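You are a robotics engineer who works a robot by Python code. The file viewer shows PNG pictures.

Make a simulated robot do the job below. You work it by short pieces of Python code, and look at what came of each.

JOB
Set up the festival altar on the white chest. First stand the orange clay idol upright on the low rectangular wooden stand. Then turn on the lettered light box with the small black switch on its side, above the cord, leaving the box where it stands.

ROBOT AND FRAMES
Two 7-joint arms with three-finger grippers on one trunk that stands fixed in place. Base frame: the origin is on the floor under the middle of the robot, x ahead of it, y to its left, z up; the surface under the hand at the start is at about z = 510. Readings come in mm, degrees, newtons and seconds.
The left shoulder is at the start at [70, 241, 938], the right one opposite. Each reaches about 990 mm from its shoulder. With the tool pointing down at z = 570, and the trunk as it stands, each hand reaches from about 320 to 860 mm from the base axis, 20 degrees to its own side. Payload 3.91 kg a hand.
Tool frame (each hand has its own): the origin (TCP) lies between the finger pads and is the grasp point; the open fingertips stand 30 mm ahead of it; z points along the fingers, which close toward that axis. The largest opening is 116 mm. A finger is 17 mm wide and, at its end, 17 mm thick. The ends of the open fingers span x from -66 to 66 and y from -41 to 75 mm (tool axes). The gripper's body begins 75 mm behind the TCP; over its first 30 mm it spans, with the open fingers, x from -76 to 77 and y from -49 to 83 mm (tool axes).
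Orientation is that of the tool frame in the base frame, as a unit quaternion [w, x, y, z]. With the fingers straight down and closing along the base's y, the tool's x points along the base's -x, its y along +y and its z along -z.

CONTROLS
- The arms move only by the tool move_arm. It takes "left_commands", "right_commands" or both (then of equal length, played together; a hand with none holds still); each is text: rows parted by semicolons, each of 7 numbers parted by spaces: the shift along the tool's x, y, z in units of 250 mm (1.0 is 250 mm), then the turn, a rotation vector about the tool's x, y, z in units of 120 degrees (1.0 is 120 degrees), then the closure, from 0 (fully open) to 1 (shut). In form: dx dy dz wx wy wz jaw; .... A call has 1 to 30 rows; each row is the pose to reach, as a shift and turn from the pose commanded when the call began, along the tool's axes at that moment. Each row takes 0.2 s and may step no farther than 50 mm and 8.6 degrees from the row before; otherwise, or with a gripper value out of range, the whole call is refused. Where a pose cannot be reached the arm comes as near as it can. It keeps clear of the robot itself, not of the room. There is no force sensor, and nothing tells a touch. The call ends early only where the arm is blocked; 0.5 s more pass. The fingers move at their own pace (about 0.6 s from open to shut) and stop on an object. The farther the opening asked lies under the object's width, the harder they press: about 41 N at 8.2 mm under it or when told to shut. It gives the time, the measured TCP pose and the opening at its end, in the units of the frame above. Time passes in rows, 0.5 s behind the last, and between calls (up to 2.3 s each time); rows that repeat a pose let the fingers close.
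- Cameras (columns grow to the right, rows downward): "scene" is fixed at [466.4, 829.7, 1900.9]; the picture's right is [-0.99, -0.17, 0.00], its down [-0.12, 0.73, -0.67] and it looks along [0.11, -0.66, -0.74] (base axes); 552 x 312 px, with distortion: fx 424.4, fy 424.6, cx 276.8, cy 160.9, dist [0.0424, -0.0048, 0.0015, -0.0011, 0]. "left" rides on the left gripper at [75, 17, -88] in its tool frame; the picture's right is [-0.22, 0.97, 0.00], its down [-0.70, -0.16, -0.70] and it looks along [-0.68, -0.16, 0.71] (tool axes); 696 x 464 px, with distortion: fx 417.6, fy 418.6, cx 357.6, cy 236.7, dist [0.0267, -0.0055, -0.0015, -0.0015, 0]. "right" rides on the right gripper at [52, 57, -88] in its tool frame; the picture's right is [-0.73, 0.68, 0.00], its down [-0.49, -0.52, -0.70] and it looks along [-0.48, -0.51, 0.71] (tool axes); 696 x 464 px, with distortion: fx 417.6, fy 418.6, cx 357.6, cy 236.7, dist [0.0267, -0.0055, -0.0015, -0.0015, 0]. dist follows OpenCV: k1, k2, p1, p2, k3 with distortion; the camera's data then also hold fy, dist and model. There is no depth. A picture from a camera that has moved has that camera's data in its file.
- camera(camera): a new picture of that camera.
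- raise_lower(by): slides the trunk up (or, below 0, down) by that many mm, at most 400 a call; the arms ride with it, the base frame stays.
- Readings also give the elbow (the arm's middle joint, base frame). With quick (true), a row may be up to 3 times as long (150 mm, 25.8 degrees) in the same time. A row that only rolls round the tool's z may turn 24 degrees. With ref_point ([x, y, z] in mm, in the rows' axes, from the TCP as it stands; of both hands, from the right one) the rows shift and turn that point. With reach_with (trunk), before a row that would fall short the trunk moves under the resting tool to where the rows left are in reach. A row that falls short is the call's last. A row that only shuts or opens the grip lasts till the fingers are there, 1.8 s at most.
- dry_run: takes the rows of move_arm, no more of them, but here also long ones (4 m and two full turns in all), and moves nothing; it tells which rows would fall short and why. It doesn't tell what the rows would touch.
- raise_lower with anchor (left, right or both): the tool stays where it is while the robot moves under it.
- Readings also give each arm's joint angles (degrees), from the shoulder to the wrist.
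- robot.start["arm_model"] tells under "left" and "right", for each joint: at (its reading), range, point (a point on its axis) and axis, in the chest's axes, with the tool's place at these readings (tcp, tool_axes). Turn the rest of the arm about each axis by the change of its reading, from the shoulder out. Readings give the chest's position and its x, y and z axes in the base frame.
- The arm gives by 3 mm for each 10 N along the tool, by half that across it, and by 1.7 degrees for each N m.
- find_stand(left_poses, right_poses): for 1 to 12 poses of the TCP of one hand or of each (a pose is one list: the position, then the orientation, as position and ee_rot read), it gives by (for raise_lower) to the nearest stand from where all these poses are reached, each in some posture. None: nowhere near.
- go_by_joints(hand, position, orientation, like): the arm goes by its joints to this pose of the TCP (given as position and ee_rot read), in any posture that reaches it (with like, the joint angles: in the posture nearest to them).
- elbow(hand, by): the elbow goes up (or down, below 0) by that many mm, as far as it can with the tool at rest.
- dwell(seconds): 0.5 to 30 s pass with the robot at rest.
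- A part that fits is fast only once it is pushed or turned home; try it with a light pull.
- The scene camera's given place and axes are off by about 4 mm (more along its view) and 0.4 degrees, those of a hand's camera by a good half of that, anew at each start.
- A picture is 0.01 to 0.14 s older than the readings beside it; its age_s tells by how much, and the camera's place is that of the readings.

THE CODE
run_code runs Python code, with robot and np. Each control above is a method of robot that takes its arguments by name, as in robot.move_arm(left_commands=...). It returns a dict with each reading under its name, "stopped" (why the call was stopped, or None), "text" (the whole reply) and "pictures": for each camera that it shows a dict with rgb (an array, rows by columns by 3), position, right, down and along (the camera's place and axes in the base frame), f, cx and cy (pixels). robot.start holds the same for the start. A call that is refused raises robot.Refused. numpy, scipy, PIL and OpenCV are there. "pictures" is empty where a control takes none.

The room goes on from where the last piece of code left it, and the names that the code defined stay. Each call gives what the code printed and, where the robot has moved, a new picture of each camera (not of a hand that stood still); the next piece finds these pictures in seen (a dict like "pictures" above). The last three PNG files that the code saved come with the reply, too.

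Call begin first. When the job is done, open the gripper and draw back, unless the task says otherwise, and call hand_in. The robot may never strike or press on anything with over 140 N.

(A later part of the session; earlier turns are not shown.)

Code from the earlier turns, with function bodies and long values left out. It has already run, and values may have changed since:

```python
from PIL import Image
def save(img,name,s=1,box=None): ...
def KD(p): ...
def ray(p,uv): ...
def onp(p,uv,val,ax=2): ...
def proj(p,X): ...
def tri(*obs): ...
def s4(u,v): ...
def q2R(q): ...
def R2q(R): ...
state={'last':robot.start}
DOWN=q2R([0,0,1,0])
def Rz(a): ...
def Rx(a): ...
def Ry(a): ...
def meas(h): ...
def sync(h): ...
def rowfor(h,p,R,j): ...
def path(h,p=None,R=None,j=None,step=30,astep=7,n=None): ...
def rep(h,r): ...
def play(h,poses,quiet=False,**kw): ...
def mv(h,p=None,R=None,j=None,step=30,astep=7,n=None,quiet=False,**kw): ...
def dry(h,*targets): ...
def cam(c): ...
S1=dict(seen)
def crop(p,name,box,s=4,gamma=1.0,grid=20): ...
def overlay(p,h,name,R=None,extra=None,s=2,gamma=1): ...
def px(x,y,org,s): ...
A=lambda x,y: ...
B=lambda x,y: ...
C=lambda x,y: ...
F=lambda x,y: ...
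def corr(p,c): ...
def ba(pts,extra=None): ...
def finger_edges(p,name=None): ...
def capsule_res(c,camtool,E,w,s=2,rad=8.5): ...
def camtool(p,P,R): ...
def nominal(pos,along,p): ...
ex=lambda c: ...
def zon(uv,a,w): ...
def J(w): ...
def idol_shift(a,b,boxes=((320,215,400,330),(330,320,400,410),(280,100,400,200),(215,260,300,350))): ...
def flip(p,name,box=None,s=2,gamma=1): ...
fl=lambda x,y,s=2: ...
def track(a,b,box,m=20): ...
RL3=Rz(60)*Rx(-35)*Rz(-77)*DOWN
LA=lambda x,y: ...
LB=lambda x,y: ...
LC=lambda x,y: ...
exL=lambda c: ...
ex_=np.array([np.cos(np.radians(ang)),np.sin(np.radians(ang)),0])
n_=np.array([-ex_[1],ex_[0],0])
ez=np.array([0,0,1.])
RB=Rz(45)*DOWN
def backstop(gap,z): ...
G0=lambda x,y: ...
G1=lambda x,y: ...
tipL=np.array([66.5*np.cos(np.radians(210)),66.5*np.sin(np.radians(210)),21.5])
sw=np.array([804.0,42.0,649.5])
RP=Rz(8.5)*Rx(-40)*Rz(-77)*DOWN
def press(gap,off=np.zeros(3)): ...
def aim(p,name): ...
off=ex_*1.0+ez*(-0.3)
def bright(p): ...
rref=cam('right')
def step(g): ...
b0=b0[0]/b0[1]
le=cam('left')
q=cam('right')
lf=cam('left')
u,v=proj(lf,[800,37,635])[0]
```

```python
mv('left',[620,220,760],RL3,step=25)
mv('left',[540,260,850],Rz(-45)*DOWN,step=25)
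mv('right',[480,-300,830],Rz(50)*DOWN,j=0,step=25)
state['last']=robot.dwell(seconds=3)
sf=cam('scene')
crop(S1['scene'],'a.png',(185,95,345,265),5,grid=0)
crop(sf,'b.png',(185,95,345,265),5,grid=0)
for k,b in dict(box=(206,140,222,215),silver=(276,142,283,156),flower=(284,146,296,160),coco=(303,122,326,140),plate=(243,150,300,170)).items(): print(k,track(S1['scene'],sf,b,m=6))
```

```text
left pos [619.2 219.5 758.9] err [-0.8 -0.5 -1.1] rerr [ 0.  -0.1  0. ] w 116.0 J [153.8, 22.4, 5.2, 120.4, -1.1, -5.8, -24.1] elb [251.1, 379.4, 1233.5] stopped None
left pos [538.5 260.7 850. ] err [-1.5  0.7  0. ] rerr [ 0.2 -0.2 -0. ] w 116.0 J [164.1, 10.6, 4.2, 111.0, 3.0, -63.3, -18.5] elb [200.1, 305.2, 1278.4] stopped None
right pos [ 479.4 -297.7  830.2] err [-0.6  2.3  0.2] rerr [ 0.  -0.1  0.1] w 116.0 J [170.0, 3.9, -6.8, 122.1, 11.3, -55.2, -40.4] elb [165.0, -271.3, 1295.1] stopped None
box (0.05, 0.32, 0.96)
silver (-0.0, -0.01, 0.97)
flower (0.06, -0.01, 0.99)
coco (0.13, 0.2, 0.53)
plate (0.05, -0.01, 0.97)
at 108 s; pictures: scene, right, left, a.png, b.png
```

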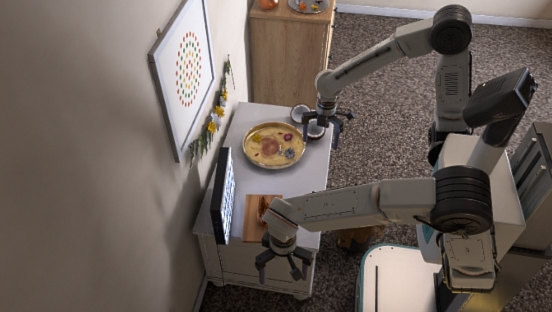

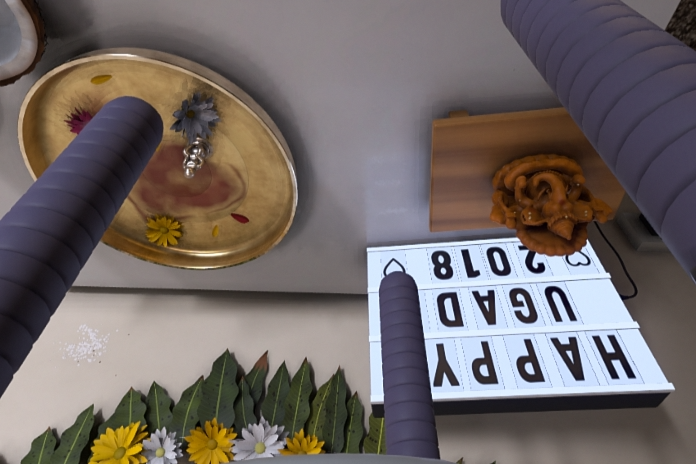

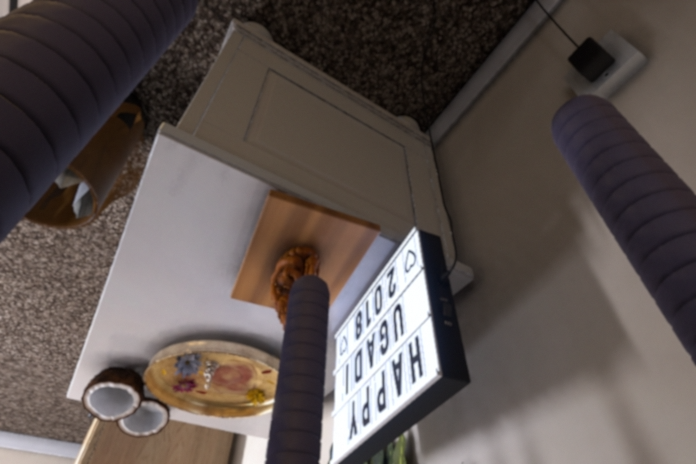

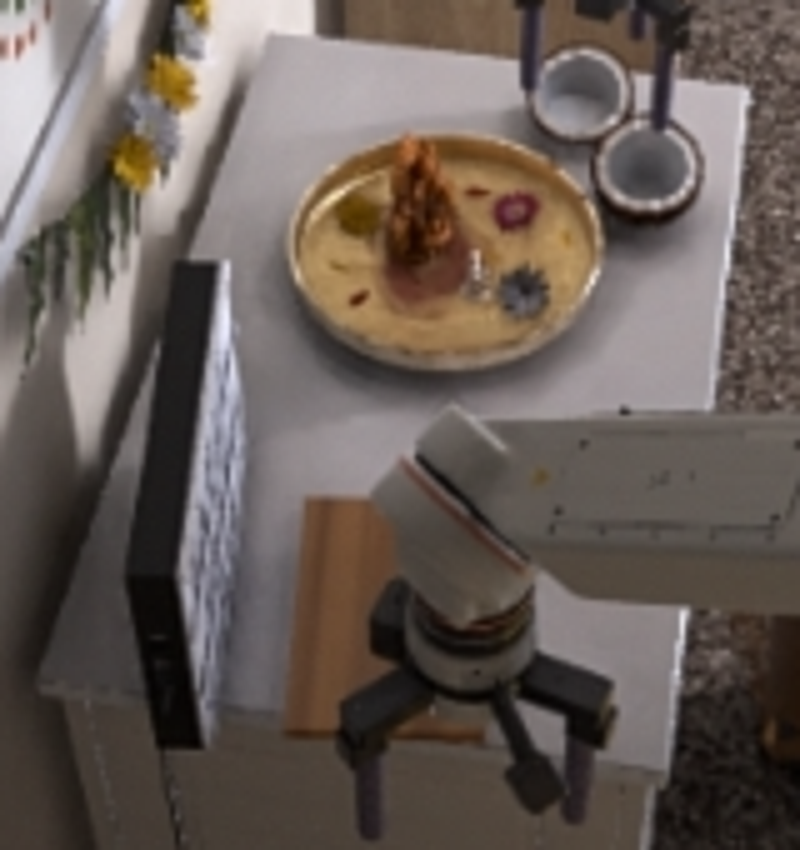

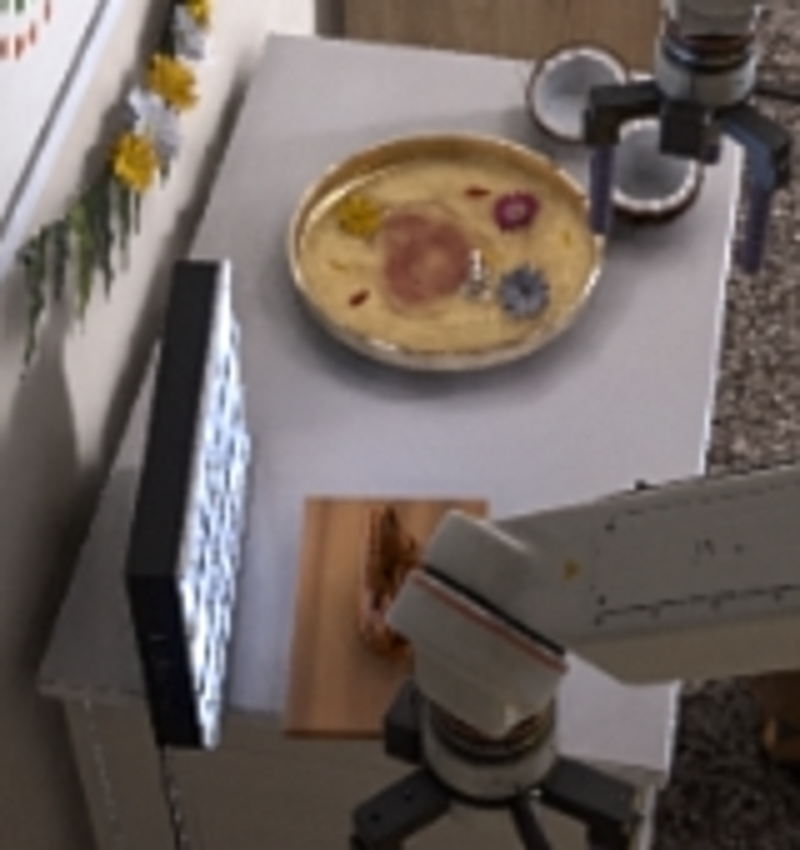

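Request:
hand_in()

```text
Handed in.
```

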